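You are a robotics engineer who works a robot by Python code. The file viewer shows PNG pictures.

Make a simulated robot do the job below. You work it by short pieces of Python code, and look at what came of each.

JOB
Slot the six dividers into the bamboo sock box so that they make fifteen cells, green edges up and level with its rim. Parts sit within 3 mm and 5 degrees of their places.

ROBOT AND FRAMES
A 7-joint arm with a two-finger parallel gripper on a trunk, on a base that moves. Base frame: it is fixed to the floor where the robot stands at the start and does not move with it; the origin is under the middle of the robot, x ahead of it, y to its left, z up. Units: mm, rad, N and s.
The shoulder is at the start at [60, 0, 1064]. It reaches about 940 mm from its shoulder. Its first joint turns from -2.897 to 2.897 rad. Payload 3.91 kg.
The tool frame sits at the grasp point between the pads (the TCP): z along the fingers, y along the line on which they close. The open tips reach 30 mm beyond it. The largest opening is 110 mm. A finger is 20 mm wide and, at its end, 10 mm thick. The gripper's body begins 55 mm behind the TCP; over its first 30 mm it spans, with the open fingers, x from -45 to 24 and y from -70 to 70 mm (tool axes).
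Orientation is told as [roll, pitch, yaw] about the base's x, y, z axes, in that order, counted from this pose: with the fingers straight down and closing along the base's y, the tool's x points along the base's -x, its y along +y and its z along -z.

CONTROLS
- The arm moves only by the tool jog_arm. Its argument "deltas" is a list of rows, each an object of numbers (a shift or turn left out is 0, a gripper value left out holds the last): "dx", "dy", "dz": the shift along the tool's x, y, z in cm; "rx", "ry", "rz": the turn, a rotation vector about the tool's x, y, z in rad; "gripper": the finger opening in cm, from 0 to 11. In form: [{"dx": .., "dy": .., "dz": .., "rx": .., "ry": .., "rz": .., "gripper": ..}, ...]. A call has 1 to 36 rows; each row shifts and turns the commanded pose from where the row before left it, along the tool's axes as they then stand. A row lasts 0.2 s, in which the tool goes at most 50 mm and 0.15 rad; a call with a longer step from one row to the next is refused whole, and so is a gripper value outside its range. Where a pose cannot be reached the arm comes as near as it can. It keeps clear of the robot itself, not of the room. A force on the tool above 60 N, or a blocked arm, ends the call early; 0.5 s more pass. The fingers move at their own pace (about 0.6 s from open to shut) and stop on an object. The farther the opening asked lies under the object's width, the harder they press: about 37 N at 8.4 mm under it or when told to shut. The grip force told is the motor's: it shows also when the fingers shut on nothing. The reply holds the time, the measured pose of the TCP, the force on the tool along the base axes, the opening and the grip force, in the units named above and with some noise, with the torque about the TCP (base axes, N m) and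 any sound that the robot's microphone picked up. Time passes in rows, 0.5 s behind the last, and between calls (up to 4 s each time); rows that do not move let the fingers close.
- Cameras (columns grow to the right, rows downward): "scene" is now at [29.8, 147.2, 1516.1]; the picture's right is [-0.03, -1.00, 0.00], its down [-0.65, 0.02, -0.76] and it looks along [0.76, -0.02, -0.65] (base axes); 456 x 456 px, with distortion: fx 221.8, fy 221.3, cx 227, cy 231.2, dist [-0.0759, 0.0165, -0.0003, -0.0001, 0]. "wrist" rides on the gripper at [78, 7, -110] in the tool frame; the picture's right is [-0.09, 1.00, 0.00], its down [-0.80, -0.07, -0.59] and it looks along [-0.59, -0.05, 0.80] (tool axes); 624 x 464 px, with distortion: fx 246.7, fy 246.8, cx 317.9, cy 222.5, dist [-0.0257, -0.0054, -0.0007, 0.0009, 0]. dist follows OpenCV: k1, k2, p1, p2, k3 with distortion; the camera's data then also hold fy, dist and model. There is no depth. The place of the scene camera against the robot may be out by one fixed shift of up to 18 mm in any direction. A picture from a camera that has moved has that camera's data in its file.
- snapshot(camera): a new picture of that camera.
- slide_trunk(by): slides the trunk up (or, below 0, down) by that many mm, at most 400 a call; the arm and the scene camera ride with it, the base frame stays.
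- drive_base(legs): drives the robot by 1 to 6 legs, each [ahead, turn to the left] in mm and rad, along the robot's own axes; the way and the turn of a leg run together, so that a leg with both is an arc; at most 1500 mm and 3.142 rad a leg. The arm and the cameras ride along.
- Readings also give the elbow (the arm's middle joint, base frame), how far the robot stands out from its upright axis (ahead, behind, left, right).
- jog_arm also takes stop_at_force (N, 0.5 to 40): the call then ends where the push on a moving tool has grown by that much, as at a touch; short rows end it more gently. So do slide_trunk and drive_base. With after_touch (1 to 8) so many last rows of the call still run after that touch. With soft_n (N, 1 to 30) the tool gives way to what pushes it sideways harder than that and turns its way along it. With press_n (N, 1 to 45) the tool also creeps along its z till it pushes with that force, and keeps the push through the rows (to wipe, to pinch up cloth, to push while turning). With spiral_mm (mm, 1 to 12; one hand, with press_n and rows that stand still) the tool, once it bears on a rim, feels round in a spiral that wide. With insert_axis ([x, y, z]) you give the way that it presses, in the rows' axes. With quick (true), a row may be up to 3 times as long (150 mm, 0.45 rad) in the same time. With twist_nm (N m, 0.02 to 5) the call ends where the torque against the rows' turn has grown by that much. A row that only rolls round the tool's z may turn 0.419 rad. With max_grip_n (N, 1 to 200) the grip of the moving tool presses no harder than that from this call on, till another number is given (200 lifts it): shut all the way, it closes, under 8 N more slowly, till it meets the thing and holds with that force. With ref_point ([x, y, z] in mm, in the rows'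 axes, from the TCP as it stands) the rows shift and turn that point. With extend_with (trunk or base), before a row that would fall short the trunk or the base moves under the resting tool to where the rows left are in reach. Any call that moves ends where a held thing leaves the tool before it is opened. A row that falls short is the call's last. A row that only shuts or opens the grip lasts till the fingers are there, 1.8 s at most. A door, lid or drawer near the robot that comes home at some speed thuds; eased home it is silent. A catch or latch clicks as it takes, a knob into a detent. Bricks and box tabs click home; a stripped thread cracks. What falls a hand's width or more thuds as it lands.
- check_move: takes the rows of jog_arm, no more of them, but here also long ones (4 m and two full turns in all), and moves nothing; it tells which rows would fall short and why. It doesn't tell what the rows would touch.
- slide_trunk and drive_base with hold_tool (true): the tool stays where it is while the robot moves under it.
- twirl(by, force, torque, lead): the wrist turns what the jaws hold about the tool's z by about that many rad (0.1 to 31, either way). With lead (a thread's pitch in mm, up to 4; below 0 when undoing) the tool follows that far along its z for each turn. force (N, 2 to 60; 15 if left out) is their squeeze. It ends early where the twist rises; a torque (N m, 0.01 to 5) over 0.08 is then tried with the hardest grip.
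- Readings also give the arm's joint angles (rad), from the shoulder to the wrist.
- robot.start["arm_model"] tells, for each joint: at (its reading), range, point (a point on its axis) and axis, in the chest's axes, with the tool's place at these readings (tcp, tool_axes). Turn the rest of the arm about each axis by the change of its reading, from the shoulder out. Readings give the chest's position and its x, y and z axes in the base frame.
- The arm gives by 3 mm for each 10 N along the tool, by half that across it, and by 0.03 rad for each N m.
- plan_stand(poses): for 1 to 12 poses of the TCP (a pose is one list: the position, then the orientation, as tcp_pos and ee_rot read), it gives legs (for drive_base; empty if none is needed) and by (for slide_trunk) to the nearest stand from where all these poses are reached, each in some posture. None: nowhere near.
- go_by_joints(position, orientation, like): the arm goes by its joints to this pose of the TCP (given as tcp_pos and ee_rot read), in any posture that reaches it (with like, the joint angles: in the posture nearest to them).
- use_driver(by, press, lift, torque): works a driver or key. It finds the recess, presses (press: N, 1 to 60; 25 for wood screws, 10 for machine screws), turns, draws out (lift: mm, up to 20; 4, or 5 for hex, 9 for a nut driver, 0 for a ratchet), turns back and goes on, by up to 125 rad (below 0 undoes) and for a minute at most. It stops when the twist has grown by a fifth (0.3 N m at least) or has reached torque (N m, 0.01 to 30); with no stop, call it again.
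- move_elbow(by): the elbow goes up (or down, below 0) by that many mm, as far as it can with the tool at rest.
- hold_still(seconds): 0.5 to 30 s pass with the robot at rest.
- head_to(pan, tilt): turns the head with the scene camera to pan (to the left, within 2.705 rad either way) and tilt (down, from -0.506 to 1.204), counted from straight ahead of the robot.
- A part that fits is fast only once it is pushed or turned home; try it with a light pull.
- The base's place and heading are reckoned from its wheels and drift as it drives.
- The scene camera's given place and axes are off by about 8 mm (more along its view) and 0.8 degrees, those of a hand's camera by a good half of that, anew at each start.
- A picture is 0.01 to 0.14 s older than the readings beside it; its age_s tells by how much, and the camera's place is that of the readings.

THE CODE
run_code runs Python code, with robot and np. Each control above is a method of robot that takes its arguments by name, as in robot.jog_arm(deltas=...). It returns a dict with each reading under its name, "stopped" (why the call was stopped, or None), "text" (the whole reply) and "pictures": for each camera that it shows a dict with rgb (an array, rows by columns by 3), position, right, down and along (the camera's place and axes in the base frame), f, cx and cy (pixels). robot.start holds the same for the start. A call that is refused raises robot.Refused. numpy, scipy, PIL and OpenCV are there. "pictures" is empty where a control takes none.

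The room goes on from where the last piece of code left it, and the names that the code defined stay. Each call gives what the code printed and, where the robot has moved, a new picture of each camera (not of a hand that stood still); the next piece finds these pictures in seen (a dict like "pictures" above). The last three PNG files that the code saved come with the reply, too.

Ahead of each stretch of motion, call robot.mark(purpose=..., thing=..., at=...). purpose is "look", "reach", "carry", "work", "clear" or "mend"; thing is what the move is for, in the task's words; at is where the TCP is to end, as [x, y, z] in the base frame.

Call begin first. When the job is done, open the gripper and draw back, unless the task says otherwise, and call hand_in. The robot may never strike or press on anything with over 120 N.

Request:
begin()

```text
The code runs in /workdir/runs/start0.
t: 0.0
tcp_pos: [453.3, -151.8, 1053.7]
ee_rot: [0.001, 0.0, -0.001]
contact_force: [-0.9, -0.4, 0.2]
moment: [0.05, 0.0, 0.02]
opening: 109.9
grip_force: 0.0
joint angles: [0.262, 0.202, -0.12, 1.981, 0.03, 0.96, -0.396]
elbow: [169.3, -32.7, 1430.5]
trunk travel left (down, up): [-509.0, 101.0]
robot x, y, heading: [0.9, -3.2, 0.0]
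stands out: [509.0, 250.0, 258.0, 258.0]
chest position: [-0.7, 0.3, 1063.2]
chest axes: [[1.0, 0.0, 0.0], [0.0, 1.0, 0.0], [0.0, 0.0, 1.0]]
head pan, tilt: [-0.026, 0.707]
at 0 s; pictures: scene, wrist
```

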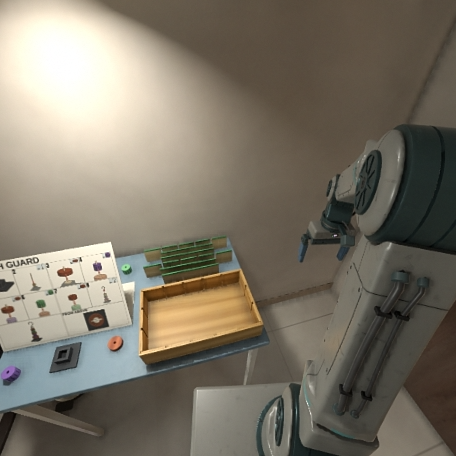

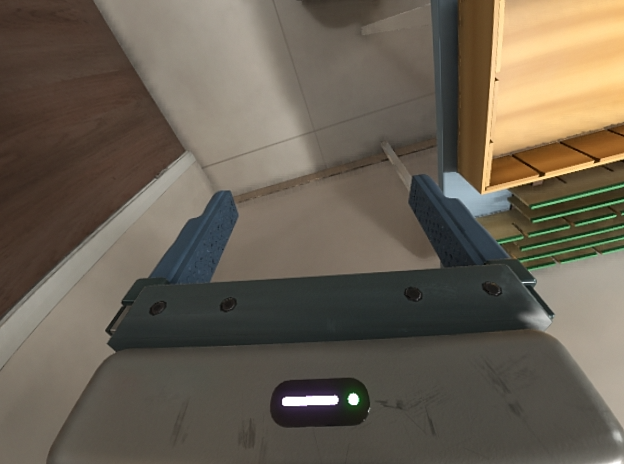

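```python
import cv2, json
from PIL import Image
S=robot.start
print(S.keys())
for k,v in S.items():
    if k not in('pictures',): print(k,v)
for c,p in S['pictures'].items():
    print(c,{k:v for k,v in p.items() if k!='rgb'})
def crop(p,box,s,name):
    im=Image.fromarray(np.asarray(p['rgb']).astype(np.uint8)).crop(box)
    im=im.resize((int(im.width*s),int(im.height*s)),Image.BICUBIC); im.save(name)
crop(S['pictures']['scene'],(120,220,280,380),6,'a.png')
crop(S['pictures']['wrist'],(424,0,624,290),4,'b.png')
```

```text
dict_keys(['stopped', 'text', 't', 'tcp_pos', 'ee_rot', 'contact_force', 'moment', 'opening', 'grip_force', 'joint angles', 'elbow', 'trunk travel left (down, up)', 'robot x, y, heading', 'stands out', 'chest position', 'chest axes', 'head pan, tilt', 'pictures', 'arm_model'])
stopped None
text t: 0.0
tcp_pos: [453.3, -151.8, 1053.7]
ee_rot: [0.001, 0.0, -0.001]
contact_force: [-0.9, -0.4, 0.2]
moment: [0.05, 0.0, 0.02]
opening: 109.9
grip_force: 0.0
joint angles: [0.262, 0.202, -0.12, 1.981, 0.03, 0.96, -0.396]
elbow: [169.3, -32.7, 1430.5]
trunk travel left (down, up): [-509.0, 101.0]
robot x, y, heading: [0.9, -3.2, 0.0]
stands out: [509.0, 250.0, 258.0, 258.0]
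chest position: [-0.7, 0.3, 1063.2]
chest axes: [[1.0, 0.0, 0.0], [0.0, 1.0, 0.0], [0.0, 0.0, 1.0]]
head pan, tilt: [-0.026, 0.707]
t 0.0
tcp_pos [453.3, -151.8, 1053.7]
ee_rot [0.001, 0.0, -0.001]
contact_force [-0.9, -0.4, 0.2]
moment [0.05, 0.0, 0.02]
opening 109.9
grip_force 0.0
joint angles [0.262, 0.202, -0.12, 1.981, 0.03, 0.96, -0.396]
elbow [169.3, -32.7, 1430.5]
trunk travel left (down, up) [-509.0, 101.0]
robot x, y, heading [0.9, -3.2, 0.0]
stands out [509.0, 250.0, 258.0, 258.0]
chest position [-0.7, 0.3, 1063.2]
chest axes [[1.0, 0.0, 0.0], [0.0, 1.0, 0.0], [0.0, 0.0, 1.0]]
head pan, tilt [-0.026, 0.707]
arm_model {'at': [0.26162, 0.20211, -0.12043, 1.98112, 0.02932, 0.95993, -0.39636], 'range': [[-2.86234, 2.86234], [-1.46608, 2.05949], [-2.56563, 2.56563], [0.03491, 2.56563], [-2.86234, 2.86234], [-2.00713, 2.00713], [-3.00197, 3.00197]], 'point': [[60.0, 0.0, -159.9], [60.0, 0.0, 0.1], [82.1, -6.0, 111.7], [168.0, -33.7, 364.8], [273.0, -76.4, 331.5], [452.8, -151.7, 195.0], [452.9, -151.7, 125.0]], 'axis': [[0.0, 0.0, -1.0], [0.2586, 0.966, 0.0], [0.1938, -0.0519, 0.9797], [0.3704, 0.9286, -0.0241], [0.7557, -0.3163, -0.5735], [0.3861, 0.9225, 0.0], [0.0001, -0.0001, -1.0]], 'slides': [False, False, False, False, False, False, False], 'tcp': [452.9, -151.7, -10.0], 'tool_axes': [[-1.0, 0.0, -0.0001], [0.0, 1.0, -0.0001], [0.0001, -0.0001, -1.0]]}
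scene {'position': array([  29.8,  147.2, 1516.1]), 'right': array([-0.0268, -0.9996,  0.    ]), 'down': array([-0.6494,  0.0174, -0.7603]), 'along': array([ 0.76  , -0.0204, -0.6496]), 'f': 221.8, 'cx': 227.0, 'cy': 231.2, 'fy': 221.3, 'dist': array([-0.0759,  0.0165, -0.0003, -0.0001,  0.    ]), 'model': 'radial', 'age_s': 0.098}
wrist {'position': array([ 374.6, -145.1, 1163.4]), 'right': array([ 0.0873,  0.9962, -0.0018]), 'down': array([ 0.8014, -0.0692,  0.5942]), 'along': array([ 0.5918, -0.0533, -0.8044]), 'f': 246.7, 'cx': 317.9, 'cy': 222.5, 'fy': 246.8, 'dist': array([-0.0257, -0.0054, -0.0007,  0.0009,  0.    ]), 'model': 'radial', 'age_s': 0.105}
at 0 s; pictures: a.png, b.png
```

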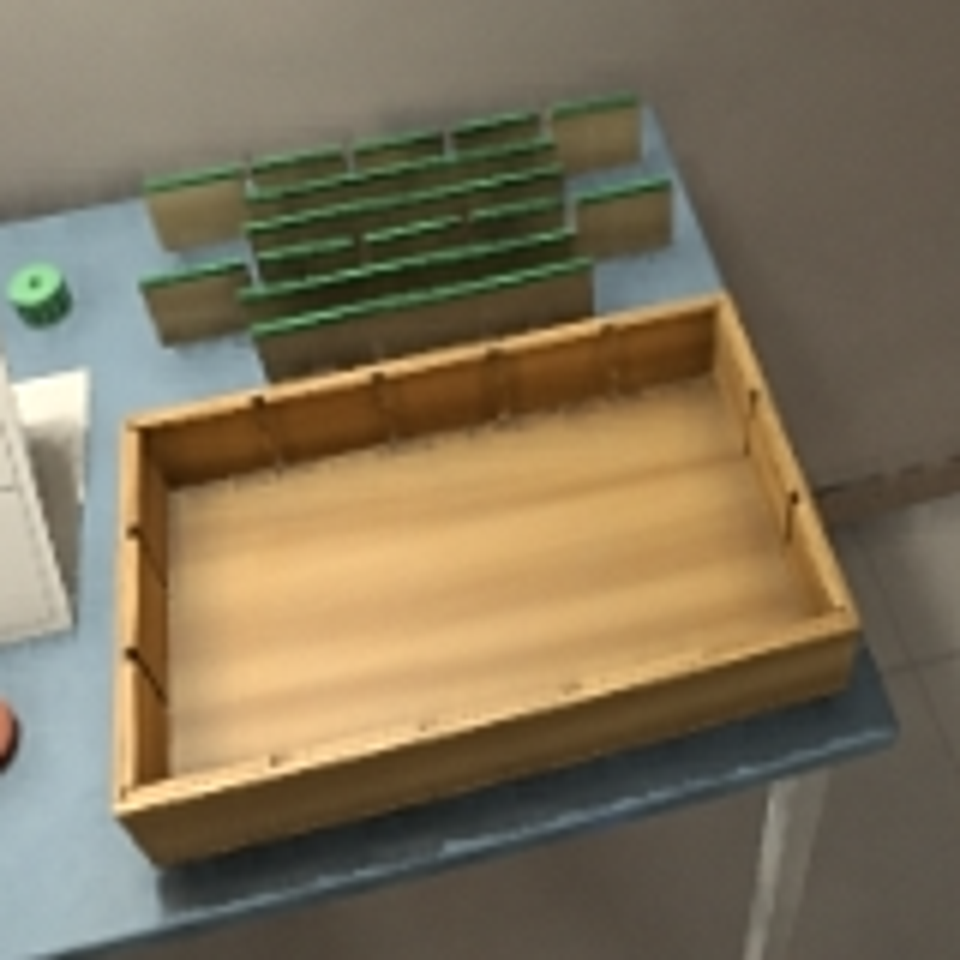

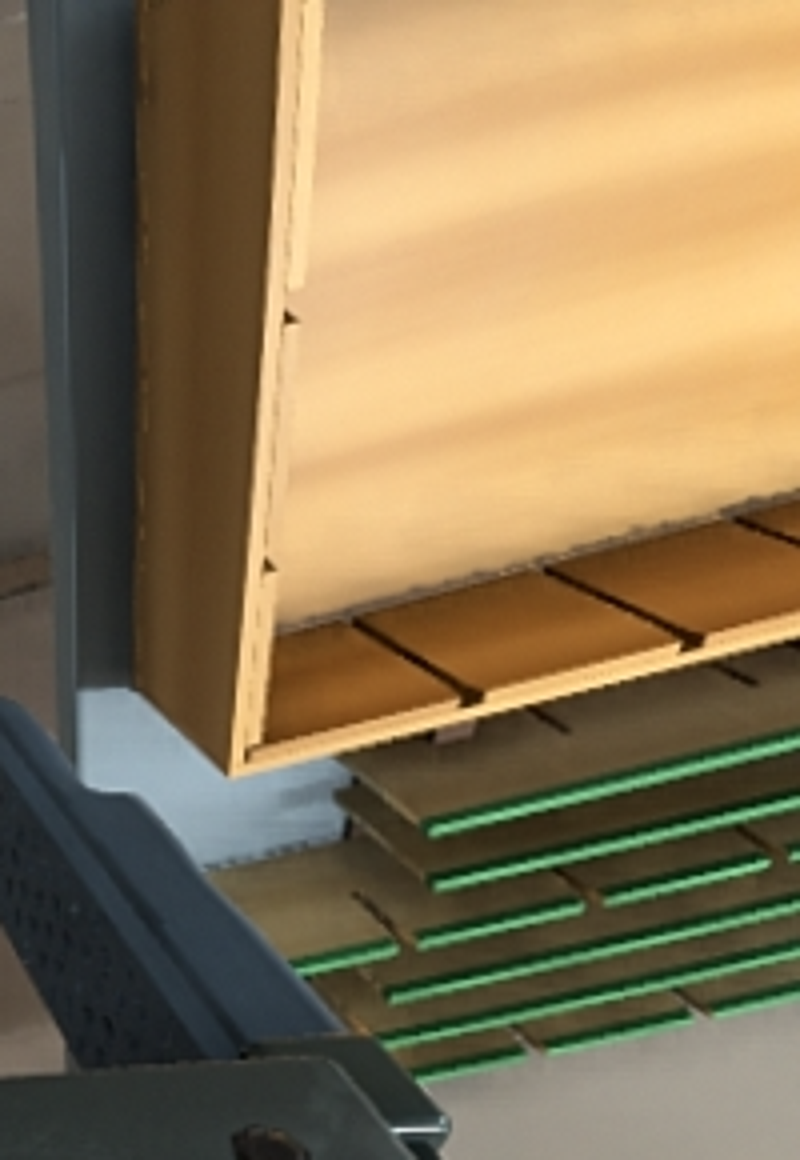

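```python
from scipy.spatial.transform import Rotation as Rot
from scipy.optimize import least_squares
np.set_printoptions(precision=3,suppress=True,linewidth=160)
def Kof(p): return np.array([[p['f'],0,p['cx']],[0,p['fy'],p['cy']],[0,0,1.]])
def Rof(p): return np.array([p['right'],p['down'],p['along']]).T
def ray(p,uv):
    n=cv2.undistortPointsIter(np.array([[uv]],float),Kof(p),np.array(p['dist']),None,None,(3,50,1e-9))[0,0]
    d=Rof(p)@np.array([n[0],n[1],1]); return d/np.linalg.norm(d)
def onz(p,uv,z):
    d=ray(p,uv); o=np.array(p['position']); return o+d*(z-o[2])/d[2]
def proj(p,X):
    X=np.atleast_2d(X).astype(float); c=(X-p['position'])@Rof(p)
    x=c[:,0]/c[:,2]; y=c[:,1]/c[:,2]; k1,k2,p1,p2,k3=p['dist']; r2=x*x+y*y
    f=1+k1*r2+k2*r2**2+k3*r2**3
    xd=x*f+2*p1*x*y+p2*(r2+2*x*x); yd=y*f+p1*(r2+2*y*y)+2*p2*x*y
    return np.c_[p['f']*xd+p['cx'],p['fy']*yd+p['cy']]
def tri(obs):
    A=np.zeros((3,3));b=np.zeros(3)
    for p,uv in obs:
        d=ray(p,uv);M=np.eye(3)-np.outer(d,d);A+=M;b+=M@p['position']
    X=np.linalg.solve(A,b)
    return X,[proj(p,X)[0]-uv for p,uv in obs]
sc=S['pictures']['scene'];w0=S['pictures']['wrist']
def a(u,v): return (120+u/6-.5,220+v/6-.5)
def b(u,v): return (424+u/4-.5,v/4-.5)
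print('corner',tri([(sc,a(724,292)),(w0,b(230,777))]))
print('groove1',tri([(sc,a(607,328)),(w0,b(473,697))]))
print('groove2',tri([(sc,a(494,352)),(w0,b(693,640))]))
print('gs1',tri([(sc,a(755,395)),(w0,b(268,566))]))
print('gs2',tri([(sc,a(795,497)),(w0,b(290,318))]))
print('div1',tri([(sc,a(591,262)),(w0,b(427,828))]))
print('div2',tri([(sc,a(573,234)),(w0,b(430,883))]))
r=robot.snapshot(camera='scene'); print(r.keys(), r['text'])
```

```text
corner (array([579.858,  80.512, 850.015]), [array([0.311, 1.381]), array([1.038, 3.484])])
groove1 (array([550.961, 155.876, 853.252]), [array([0.276, 1.249]), array([0.996, 3.201])])
groove2 (array([533.241, 225.244, 854.799]), [array([0.244, 1.184]), array([0.951, 3.038])])
gs1 (array([498.183,  67.343, 853.231]), [array([0.492, 1.269]), array([1.386, 3.425])])
gs2 (array([426.371,  50.527, 856.557]), [array([0.821, 1.427]), array([2.178, 4.26 ])])
div1 (array([609.804, 166.547, 848.583]), [array([0.164, 1.186]), array([0.746, 2.928])])
div2 (array([636.809, 179.054, 847.97 ]), [array([0.091, 0.938]), array([0.509, 2.284])])
dict_keys(['stopped', 'text', 'taken', 'pictures']) taken
at 0 s; pictures: none, as the robot has not moved
```

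```python
def snap(cam,n=8):
    ps=[robot.snapshot(camera=cam)['pictures'][cam] for i in range(n)]
    p=dict(ps[0]); p['rgb']=np.mean([np.asarray(q['rgb'],float) for q in ps],0)
    for k in('position','right','down','along'): p[k]=np.mean([q[k] for q in ps],0)
    U,_,Vt=np.linalg.svd(Rof(p)); R=U@Vt; p['right'],p['down'],p['along']=R.T
    p['sd']=np.std([q['position'] for q in ps],0); p['nsd']=np.std([np.asarray(q['rgb'],float) for q in ps],0).mean()
    return p
sc=snap('scene');w0=snap('wrist');print(sc['sd'],w0['sd'],sc['nsd'],w0['nsd'],sc['position'],w0['position'])
crop(sc,(120,220,280,380),6,'a.png')
crop(sc,(135,228,245,290),10,'c.png')
crop(w0,(424,130,624,290),6,'b.png')
for n,uv in dict(FR=(724,292),FL=(122,417),NL=(115,815),NR=(860,622),d1a=(591,262),d1b=(250,333),d2a=(573,234),d2b=(240,297),d3a=(672,183),d3b=(140,285),d4a=(562,170),d4b=(245,230),d5a=(555,146),d5b=(247,200),d6a=(640,99),d6b=(145,186)).items():
    print(n,onz(sc,a(*uv),852))
for z in (770,780,790):print(onz(sc,a(160,868),z),onz(sc,a(848,688),z),onz(sc,a(897,730),z),onz(sc,a(648,100),z),onz(w0,b(135,688),z))
```

```text
[0. 0. 0.] [0. 0. 0.] 0.7307450244651444 3.2004364342517375 [  29.8  147.2 1516.1] [ 374.6 -145.1 1163.4]
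FR [585.11   81.411 852.   ]
FL [496.278 446.445 852.   ]
NL [269.327 391.822 852.   ]
NR [359.329  26.044 852.   ]
d1a [613.022 167.101 852.   ]
d1b [558.572 381.391 852.   ]
d2a [638.248 179.284 852.   ]
d2b [588.042 393.585 852.   ]
d3a [684.619 110.748 852.   ]
d3b [599.229 461.729 852.   ]
d4a [699.567 187.897 852.   ]
d4b [646.871 401.943 852.   ]
d5a [724.26  193.437 852.   ]
d5b [675.191 406.167 852.   ]
d6a [773.579 130.994 852.   ]
d6b [690.367 481.655 852.   ]
[272.365 391.774 770.   ] [360.797  23.48  770.   ] [335.997  -0.476 770.   ] [863.972 122.298 770.   ] [575.571  78.681 770.   ]
[269.114 388.496 780.   ] [356.361  25.138 780.   ] [331.893   1.503 780.   ] [852.792 122.632 780.   ] [570.462  72.993 780.   ]
[265.863 385.218 790.   ] [351.924  26.796 790.   ] [327.789   3.482 790.   ] [841.611 122.965 790.   ] [565.354  67.305 790.   ]
at 0 s; pictures: a.png, c.png, b.png
```

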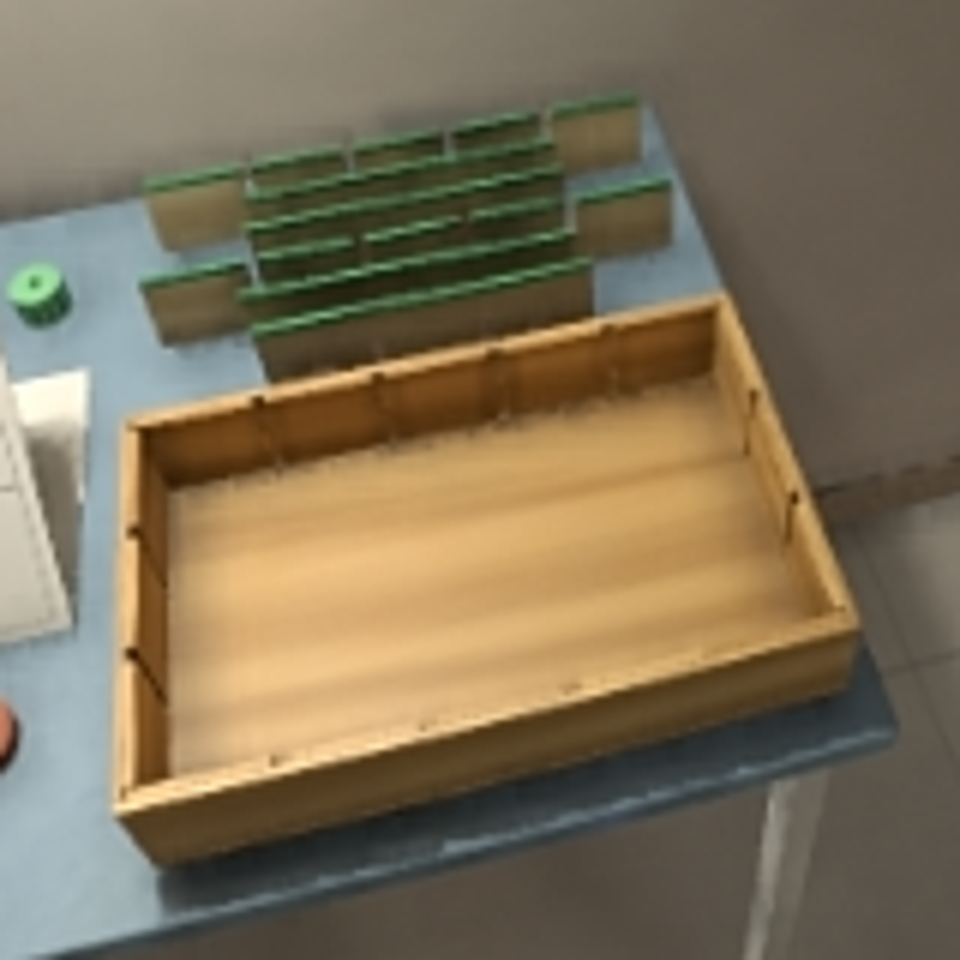

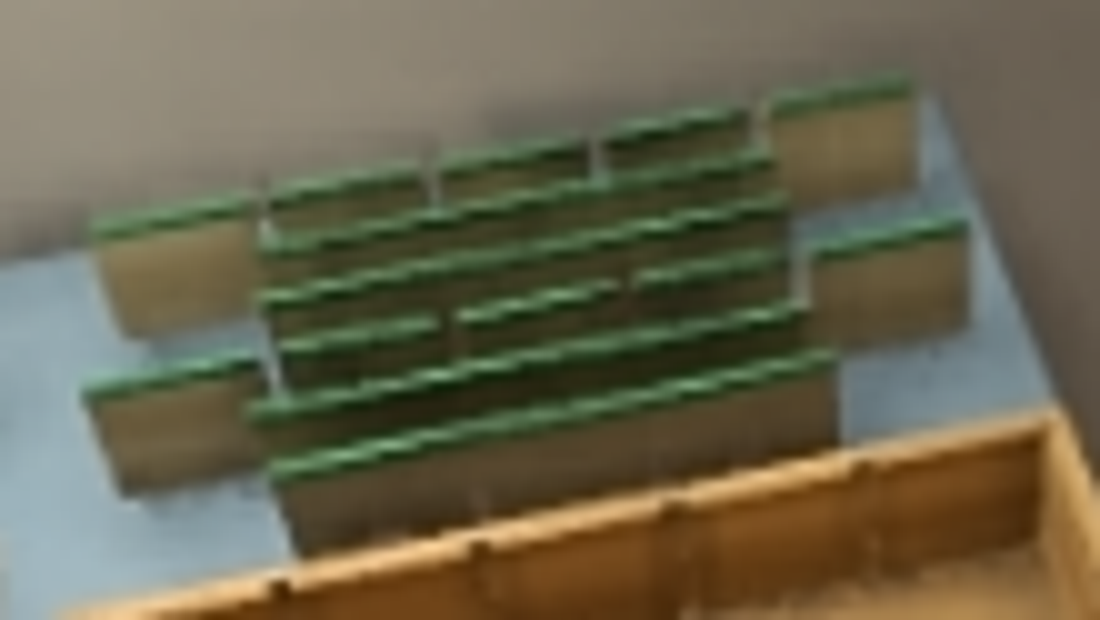

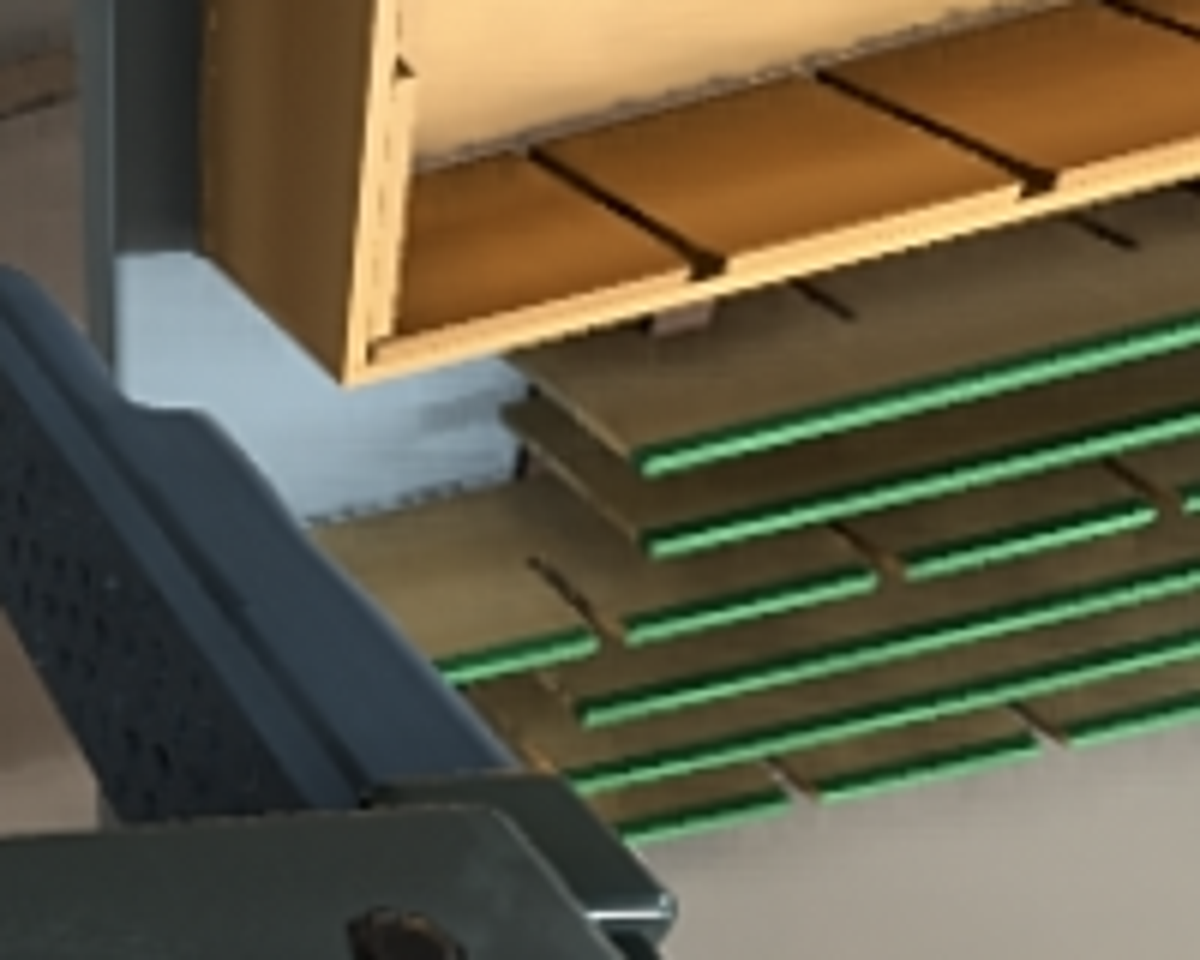

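```python
th=np.radians(13.7);U=np.array([np.cos(th),np.sin(th),0]);V=np.array([-np.sin(th),np.cos(th),0]);Z=np.array([0,0,1.])
for uv in [(364,31),(385,146),(240,200),(435,143),(192,155)]:
    X=onz(w0,uv,0);print(uv,X,X@U,X@V)
for z in (250,300,350,400):print(z,onz(sc,(195,388),z),onz(sc,(290,383),z))
for uv in [(112,242),(132,325),(134,283),(0,260),(2,352)]:
    print(uv,[onz(sc,uv,z) for z in(778,900,1000)])
crop(sc,(0,200,340,456),3,'a.png');crop(w0,(0,0,624,464),2,'b.png')
y1=th-np.pi/2;y2=th+np.pi/2
for y in(y1,y2):
    print(robot.plan_stand(poses=[[732,306,850,0,0,y],[732,306,960,0,0,y],[392,228,850,0,0,y],[453,131,850,0,0,th],[401,341,850,0,0,th]]))
```

```text
(364, 31) [352.315  28.657   0.   ] 349.0788426792581 -55.60020338830996
(385, 146) [805.331 137.04    0.   ] 814.8745625039094 -57.59147586041008
(240, 200) [1040.115 -636.833    0.   ] 859.6967798899481 -865.0535349760315
(435, 143) [810.037 374.18    0.   ] 875.6104584639245 171.68630204967906
(192, 155) [ 766.096 -804.146    0.   ] 553.8475783254 -962.707939176492
250 [328.711 296.133 250.   ] [ 335.402 -175.199  250.   ]
300 [316.906 290.251 300.   ] [ 323.333 -162.467  300.   ]
350 [305.102 284.37  350.   ] [ 311.264 -149.735  350.   ]
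400 [293.297 278.488 400.   ] [ 299.196 -137.003  400.   ]
(112, 242) [array([826.137, 694.008, 778.   ]), array([694.511, 603.627, 900.   ]), array([ 586.621,  529.543, 1000.   ])]
(132, 325) [array([397.693, 468.623, 778.   ]), array([336.884, 415.495, 900.   ]), array([ 287.041,  371.948, 1000.   ])]
(134, 283) [array([577.746, 511.684, 778.   ]), array([487.176, 451.439, 900.   ]), array([ 412.939,  402.057, 1000.   ])]
(0, 260) [array([ 711.676, 1201.264,  778.   ]), array([ 598.969, 1027.039,  900.   ]), array([ 506.587,  884.231, 1000.   ])]
(2, 352) [array([301.153, 878.466, 778.   ]), array([256.301, 757.596, 900.   ]), array([ 219.538,  658.522, 1000.   ])]
{'stopped': None, 'text': 'legs: [[0.0, 1.326], [309.2, 0.0], [0.0, -1.326]]\nby: 100.0', 'legs': [[0.0, 1.326], [309.2, 0.0], [0.0, -1.326]], 'by': 100.0, 'pictures': {}}
{'stopped': None, 'text': 'legs: [[0.0, 1.326], [309.2, 0.0], [0.0, -1.326]]\nby: 100.0', 'legs': [[0.0, 1.326], [309.2, 0.0], [0.0, -1.326]], 'by': 100.0, 'pictures': {}}
at 0 s; pictures: scene, wrist, a.png, b.png
```

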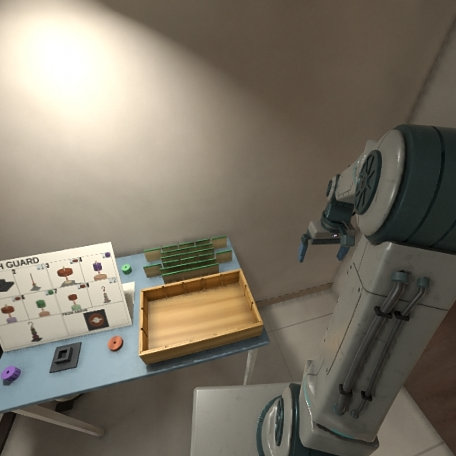

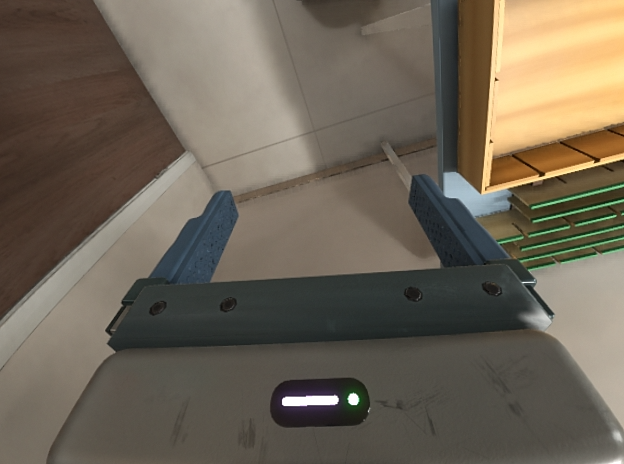

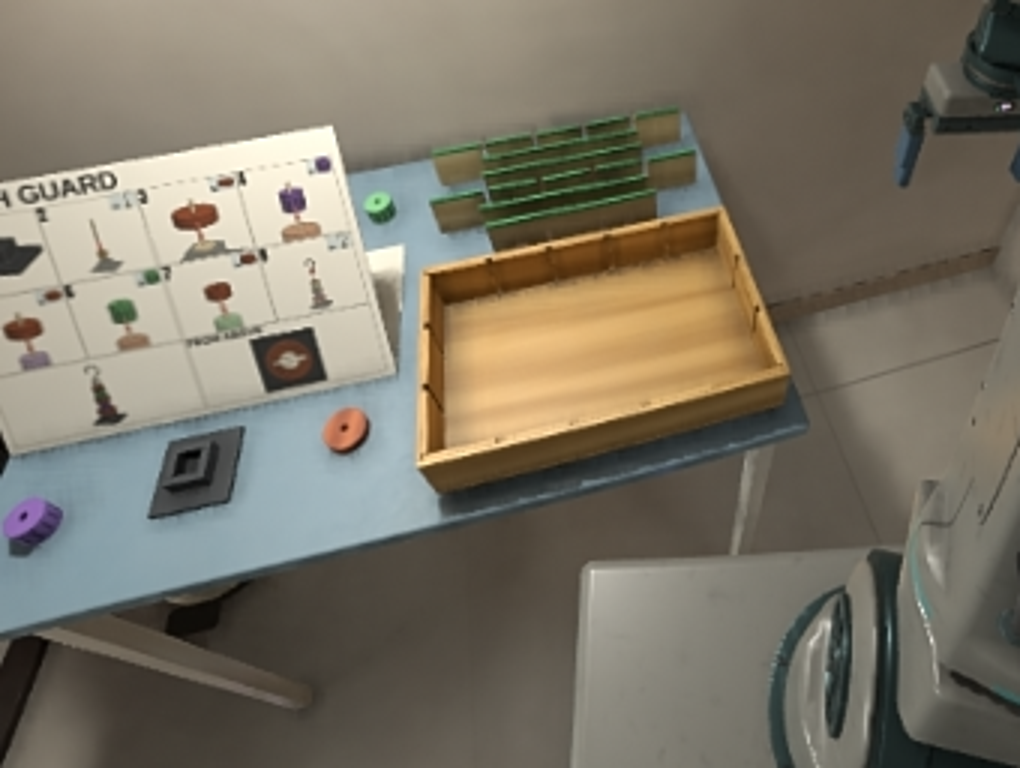

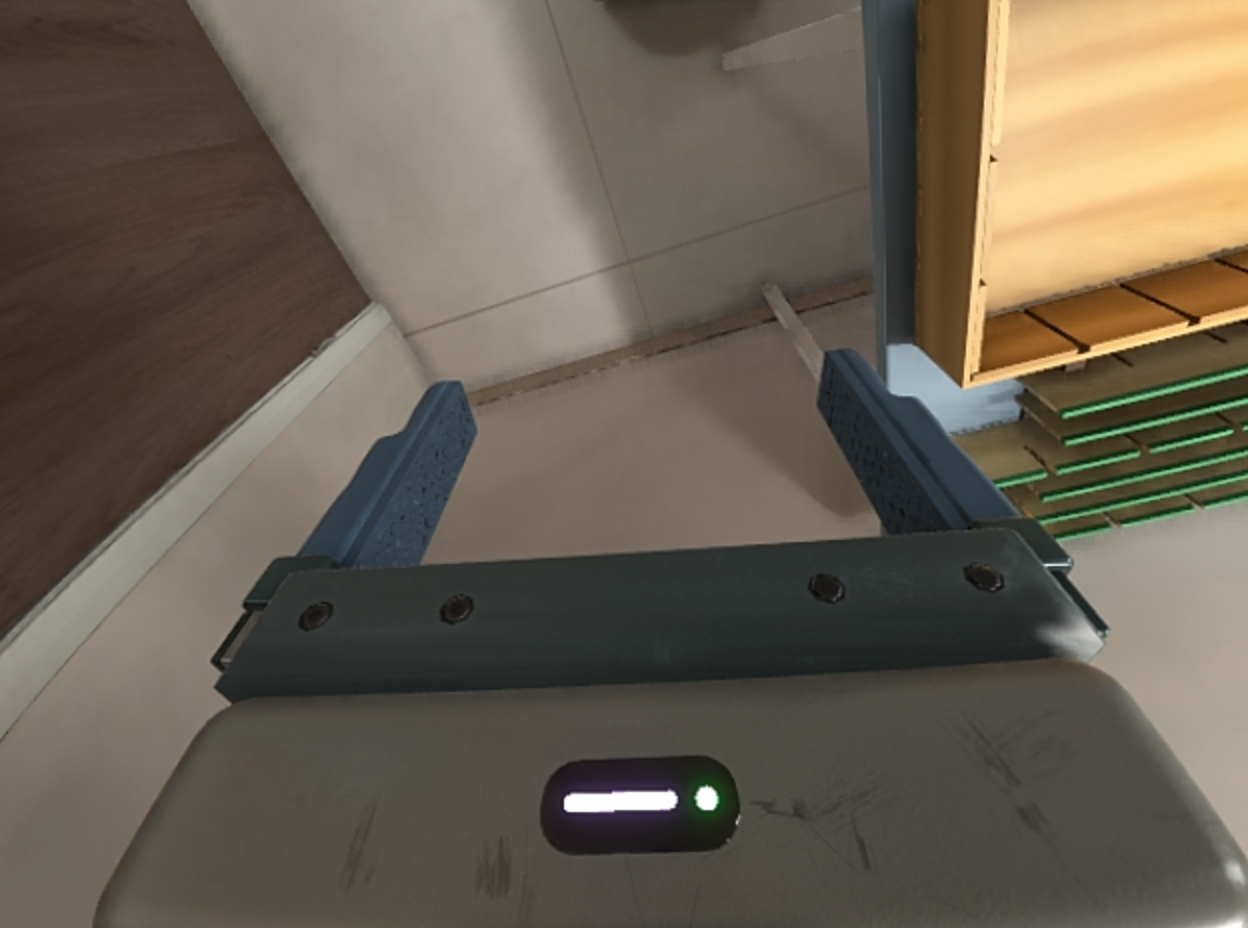

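```python
sc0=sc
robot.mark(purpose='reach',thing='long divider',at=[527,-4,1054])
r=robot.drive_base(legs=[[48,0.29]])
print(r['text'])
sc1=snap('scene');w1=snap('wrist')
print({k:v for k,v in w1.items() if k!='rgb'})
crop(w1,(0,0,624,464),2,'b.png')
```

```text
t: 1.6
tcp_pos: [523.7, -8.9, 1053.2]
ee_rot: [0.001, 0.0, 0.291]
contact_force: [-0.5, 0.0, -0.2]
moment: [0.0, 0.0, 0.0]
opening: 109.9
grip_force: 0.0
joint angles: [0.262, 0.202, -0.12, 1.981, 0.03, 0.96, -0.396]
elbow: [217.5, 22.7, 1427.9]
trunk travel left (down, up): [-509.0, 101.0]
robot x, y, heading: [47.7, 6.2, 0.291]
stands out: [509.0, 251.0, 258.0, 258.0]
chest position: [46.9, 6.4, 1063.3]
chest axes: [[0.9579, 0.287, -0.0002], [-0.287, 0.9579, -0.0001], [0.0002, 0.0002, 1.0]]
head pan, tilt: [-0.026, 0.707]
{'position': array([ 446.3,  -24.9, 1164.8]), 'right': array([-0.201,  0.98 , -0.002]), 'down': array([0.787, 0.163, 0.595]), 'along': array([ 0.583,  0.118, -0.804]), 'f': 246.7, 'cx': 317.9, 'cy': 222.5, 'fy': 246.8, 'dist': array([-0.026, -0.005, -0.001,  0.001,  0.   ]), 'model': 'radial', 'age_s': 0.101, 'sd': array([0., 0., 0.]), 'nsd': np.float64(5.021100718518907)}
at 2 s; pictures: scene, wrist, b.png
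```

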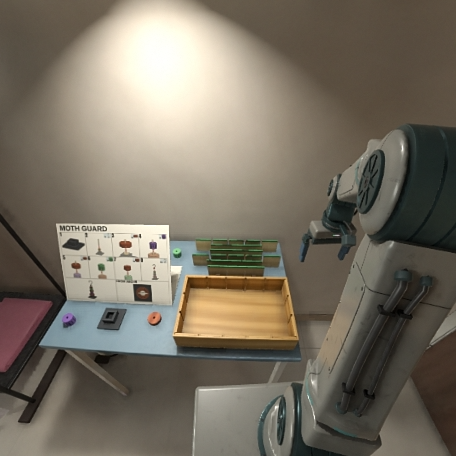

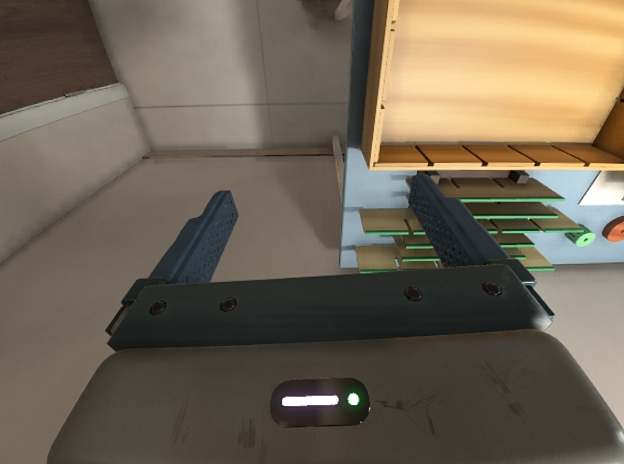

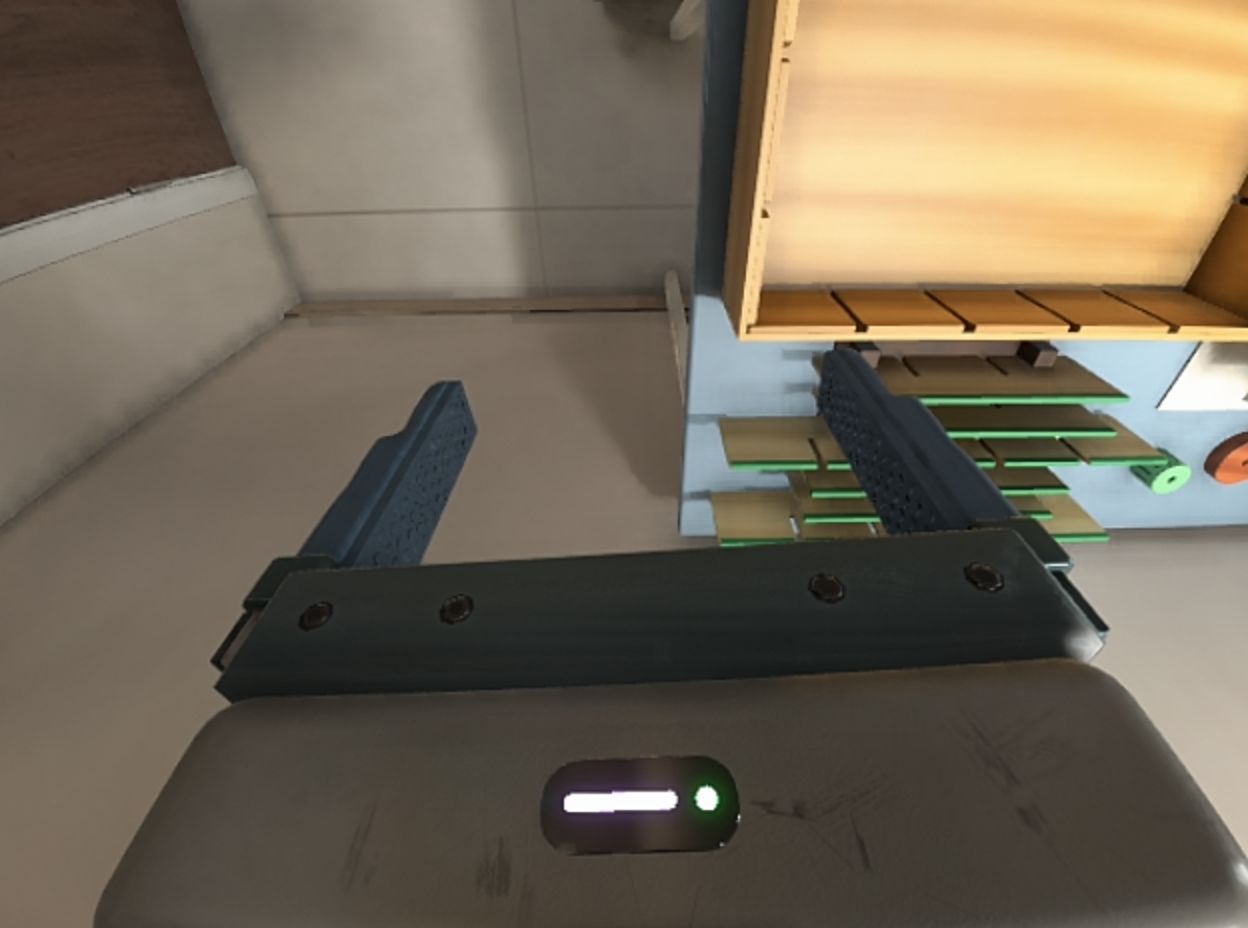

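```python
np.set_printoptions(precision=4,suppress=True,linewidth=160)
R0=np.diag([-1.,1,-1])
def Rt(e): return Rot.from_euler('xyz',e).as_matrix()@R0
def eul(R): return Rot.from_matrix(R@R0).as_euler('xyz')
def he(r,p):
    R=Rt(r['ee_rot']); return R.T@(p['position']-np.array(r['tcp_pos'])),R.T@Rof(p)
print(he(S,S['pictures']['wrist']))
print(r['pictures'].keys())
print(he(r,r['pictures']['wrist']))
for p in (r['pictures']['wrist'],w1,seen['wrist'],robot.snapshot(camera='wrist')['pictures']['wrist']): print(p['position'],p['right'],p['along'],p['age_s'])
for p in (r['pictures']['scene'],sc1,seen['scene']): print(p['position'],p['right'],p['along'],p['age_s'])
crop(sc1,(160,225,310,365),7,'a.png')
```

```text
(array([  78.7067,    6.731 , -109.6933]), array([[-0.0863, -0.8015, -0.5919],
       [ 0.9963, -0.0678, -0.0535],
       [ 0.0028, -0.5943,  0.8043]]))
dict_keys([])
Traceback (most recent call last):
  File "code6", line 10, in <module>
    print(he(r,r['pictures']['wrist']))
               ~~~~~~~~~~~~~^^^^^^^^^
KeyError: 'wrist'
at 2 s; pictures: none, as the robot has not moved
```

```python
print(he(r,w1))
for p in (w1,seen['wrist'],robot.snapshot(camera='wrist')['pictures']['wrist']): print(p['position'],p['right'],p['along'],p['age_s'])
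for p in (sc1,seen['scene']): print(p['position'],p['right'],p['along'],p['age_s'])
crop(sc1,(160,225,310,365),7,'a.png')
r1=r
```

```text
(array([  78.7365,    6.9911, -111.5931]), array([[-0.0887, -0.8009, -0.5922],
       [ 0.9961, -0.0695, -0.0552],
       [ 0.003 , -0.5948,  0.8039]]))
[ 446.3  -24.9 1164.8] [-0.2008  0.9796 -0.002 ] [ 0.5829  0.1178 -0.8039] 0.101
[ 446.3  -24.9 1164.8] [-0.2008  0.9796 -0.002 ] [ 0.5829  0.1178 -0.8039] 0.101
[ 446.3  -24.9 1164.8] [-0.2008  0.9796 -0.002 ] [ 0.5829  0.1178 -0.8039] 0.101
[  32.8  156.3 1516.1] [ 0.2612 -0.9653  0.0001] [ 0.7338  0.1985 -0.6497] 0.094
[  32.8  156.3 1516.1] [ 0.2612 -0.9653  0.0001] [ 0.7338  0.1985 -0.6497] 0.094
at 2 s; pictures: a.png
```

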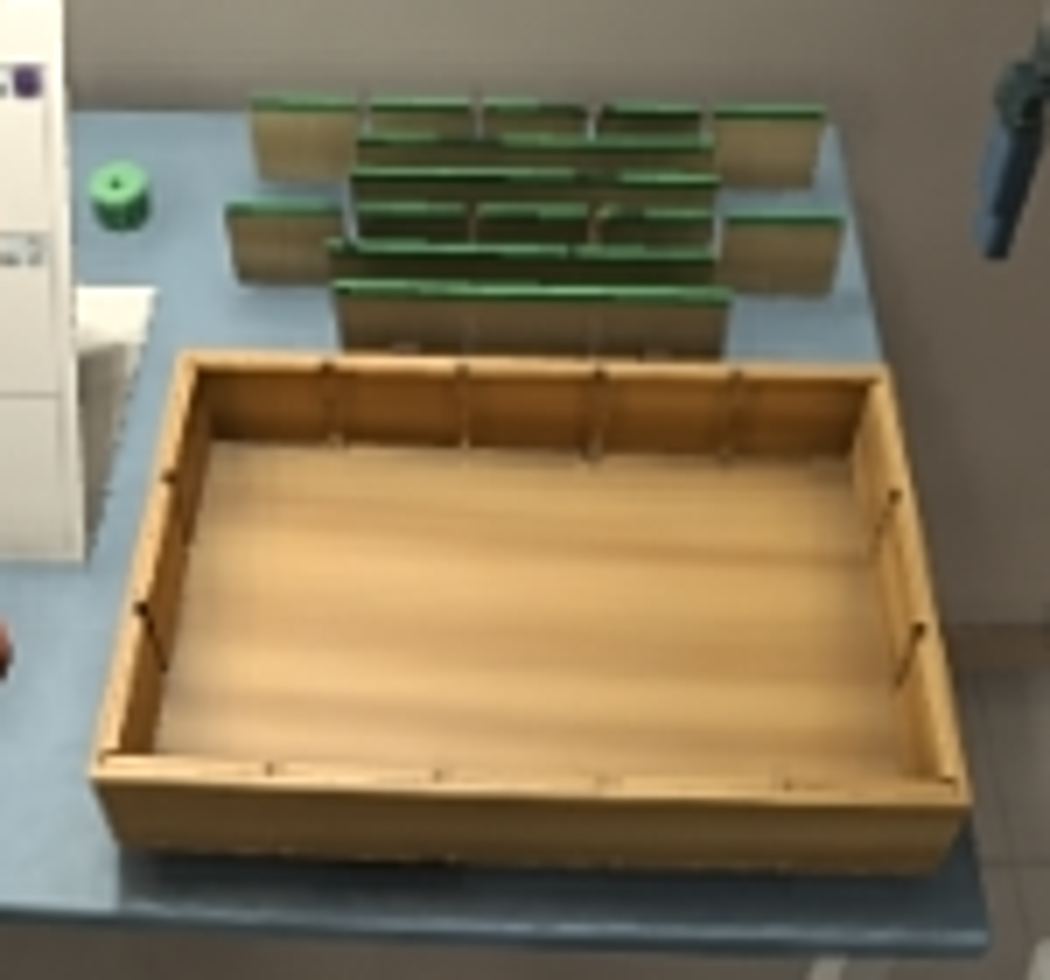

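```python
LOG=[];VIEWS={'w0':(S,w0),'w1':(r1,w1)}
cur={'p':np.array(r1['tcp_pos'],float),'R':Rt([0,0,0.291])}
def rows_from(poses,p,R,grips=None):
    rows=[]
    for i,(q,Q) in enumerate(poses):
        d=R.T@(q-p)/10; w=Rot.from_matrix(R.T@Q).as_rotvec()
        row=dict(dx=float(d[0]),dy=float(d[1]),dz=float(d[2]),rx=float(w[0]),ry=float(w[1]),rz=float(w[2]))
        if grips is not None and grips[i] is not None: row['gripper']=float(grips[i])
        rows.append(row);p,R=q,Q
    return rows
def prof(n,ramp=0.3):
    t=(np.arange(n)+.5)/n; v=np.minimum(1,np.minimum(t,1-t)/ramp); v=np.sin(v*np.pi/2); return np.cumsum(v)/v.sum()
def line(p,R,q,Q,vm=35,wm=0.12,nmin=2):
    w=Rot.from_matrix(R.T@Q).as_rotvec();n=nmin
    while True:
        s=prof(n);m=np.diff(np.r_[0,s]).max()
        if m*np.linalg.norm(q-p)<=vm and m*np.linalg.norm(w)<=wm:break
        n+=1
    return [(p+(q-p)*k,R@Rot.from_rotvec(w*k).as_matrix()) for k in s]
def brief(r): print('t',r['t'],'p',r['tcp_pos'],'e',r['ee_rot'],'F',r['contact_force'],'M',r['moment'],'op',r['opening'],r['grip_force'],'q',r['joint angles'],'chest',r['chest position'],'STOP',r['stopped'])
def run(poses,grips=None,**kw):
    rows=rows_from(poses,cur['p'],cur['R'],grips)
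    r=robot.jog_arm(deltas=rows,**kw)
    if r['stopped']: cur['p']=np.array(r['tcp_pos'],float);cur['R']=Rt(r['ee_rot'])
    else: cur['p'],cur['R']=poses[-1]
    LOG.append((cur['p'].copy(),cur['R'].copy(),r));brief(r);print('   cmd',cur['p'],eul(cur['R']))
    return r
def go(q,e,grip=None,vm=35,wm=0.12,**kw):
    P=line(cur['p'],cur['R'],np.array(q,float),Rt(e),vm,wm)
    return run(P,[grip]*len(P),**kw)
def view(name,r,n=8):
    p=snap('wrist',n);VIEWS[name]=(r,p);return p
YL=th+np.pi/2
test=[(np.array(q,float),Rt([0,0,y])) for q,y in [((540,90,1030),1.0),((580,160,1010),YL),((642,286,930),YL),((642,286,850),YL),((732,306,950),YL),((732,306,850),YL),((392,228,950),YL),((392,228,850),YL),((401,341,950),th),((401,341,850),th),((453,131,850),th)]]
print(robot.check_move(deltas=rows_from(test,cur['p'],cur['R']))['text'])
robot.mark(purpose='reach',thing='long divider',at=[642,286,855])
r=go((540,90,1030),[0,0,1.0]);p=view('w2',r);print(he(r,p));print(r['pictures'].keys())
crop(p,(0,0,624,464),2,'a.png')
r=go((580,160,1010),[0,0,YL]);p=view('w3',r);print(he(r,p))
crop(p,(0,0,624,464),2,'b.png')
```

```text
every row is in reach
t 3.7 p [540.5, 89.4, 1029.5] e [0.0, 0.007, 1.0] F [0.0, 0.5, 0.2] M [0.02, 0.01, 0.0] op 109.9 0.0 q [0.182, 0.283, 0.051, 1.944, -0.024, 0.92, -0.827] chest [46.8, 6.3, 1063.3] STOP None
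   cmd [ 540.   90. 1030.] [0. 0. 1.]
(array([  78.8719,    7.6129, -110.9506]), array([[-0.0896, -0.8001, -0.5931],
       [ 0.996 , -0.0715, -0.054 ],
       [ 0.0008, -0.5956,  0.8033]]))
dict_keys([])
t 5.8 p [581.0, 157.4, 1011.8] e [0.006, 0.002, 1.806] F [0.6, -0.5, 0.3] M [0.02, 0.01, 0.03] op 109.9 0.2 q [0.192, 0.438, 0.227, 1.777, -0.12, 0.946, -1.431] chest [46.9, 6.3, 1063.3] STOP None
   cmd [ 580.  160. 1010.] [0.     0.     1.8099]
(array([  76.4688,    7.3107, -109.7054]), array([[-0.0865, -0.7997, -0.5941],
       [ 0.9962, -0.0677, -0.0539],
       [ 0.0029, -0.5965,  0.8026]]))
at 6 s; pictures: scene, wrist, a.png, b.png
```

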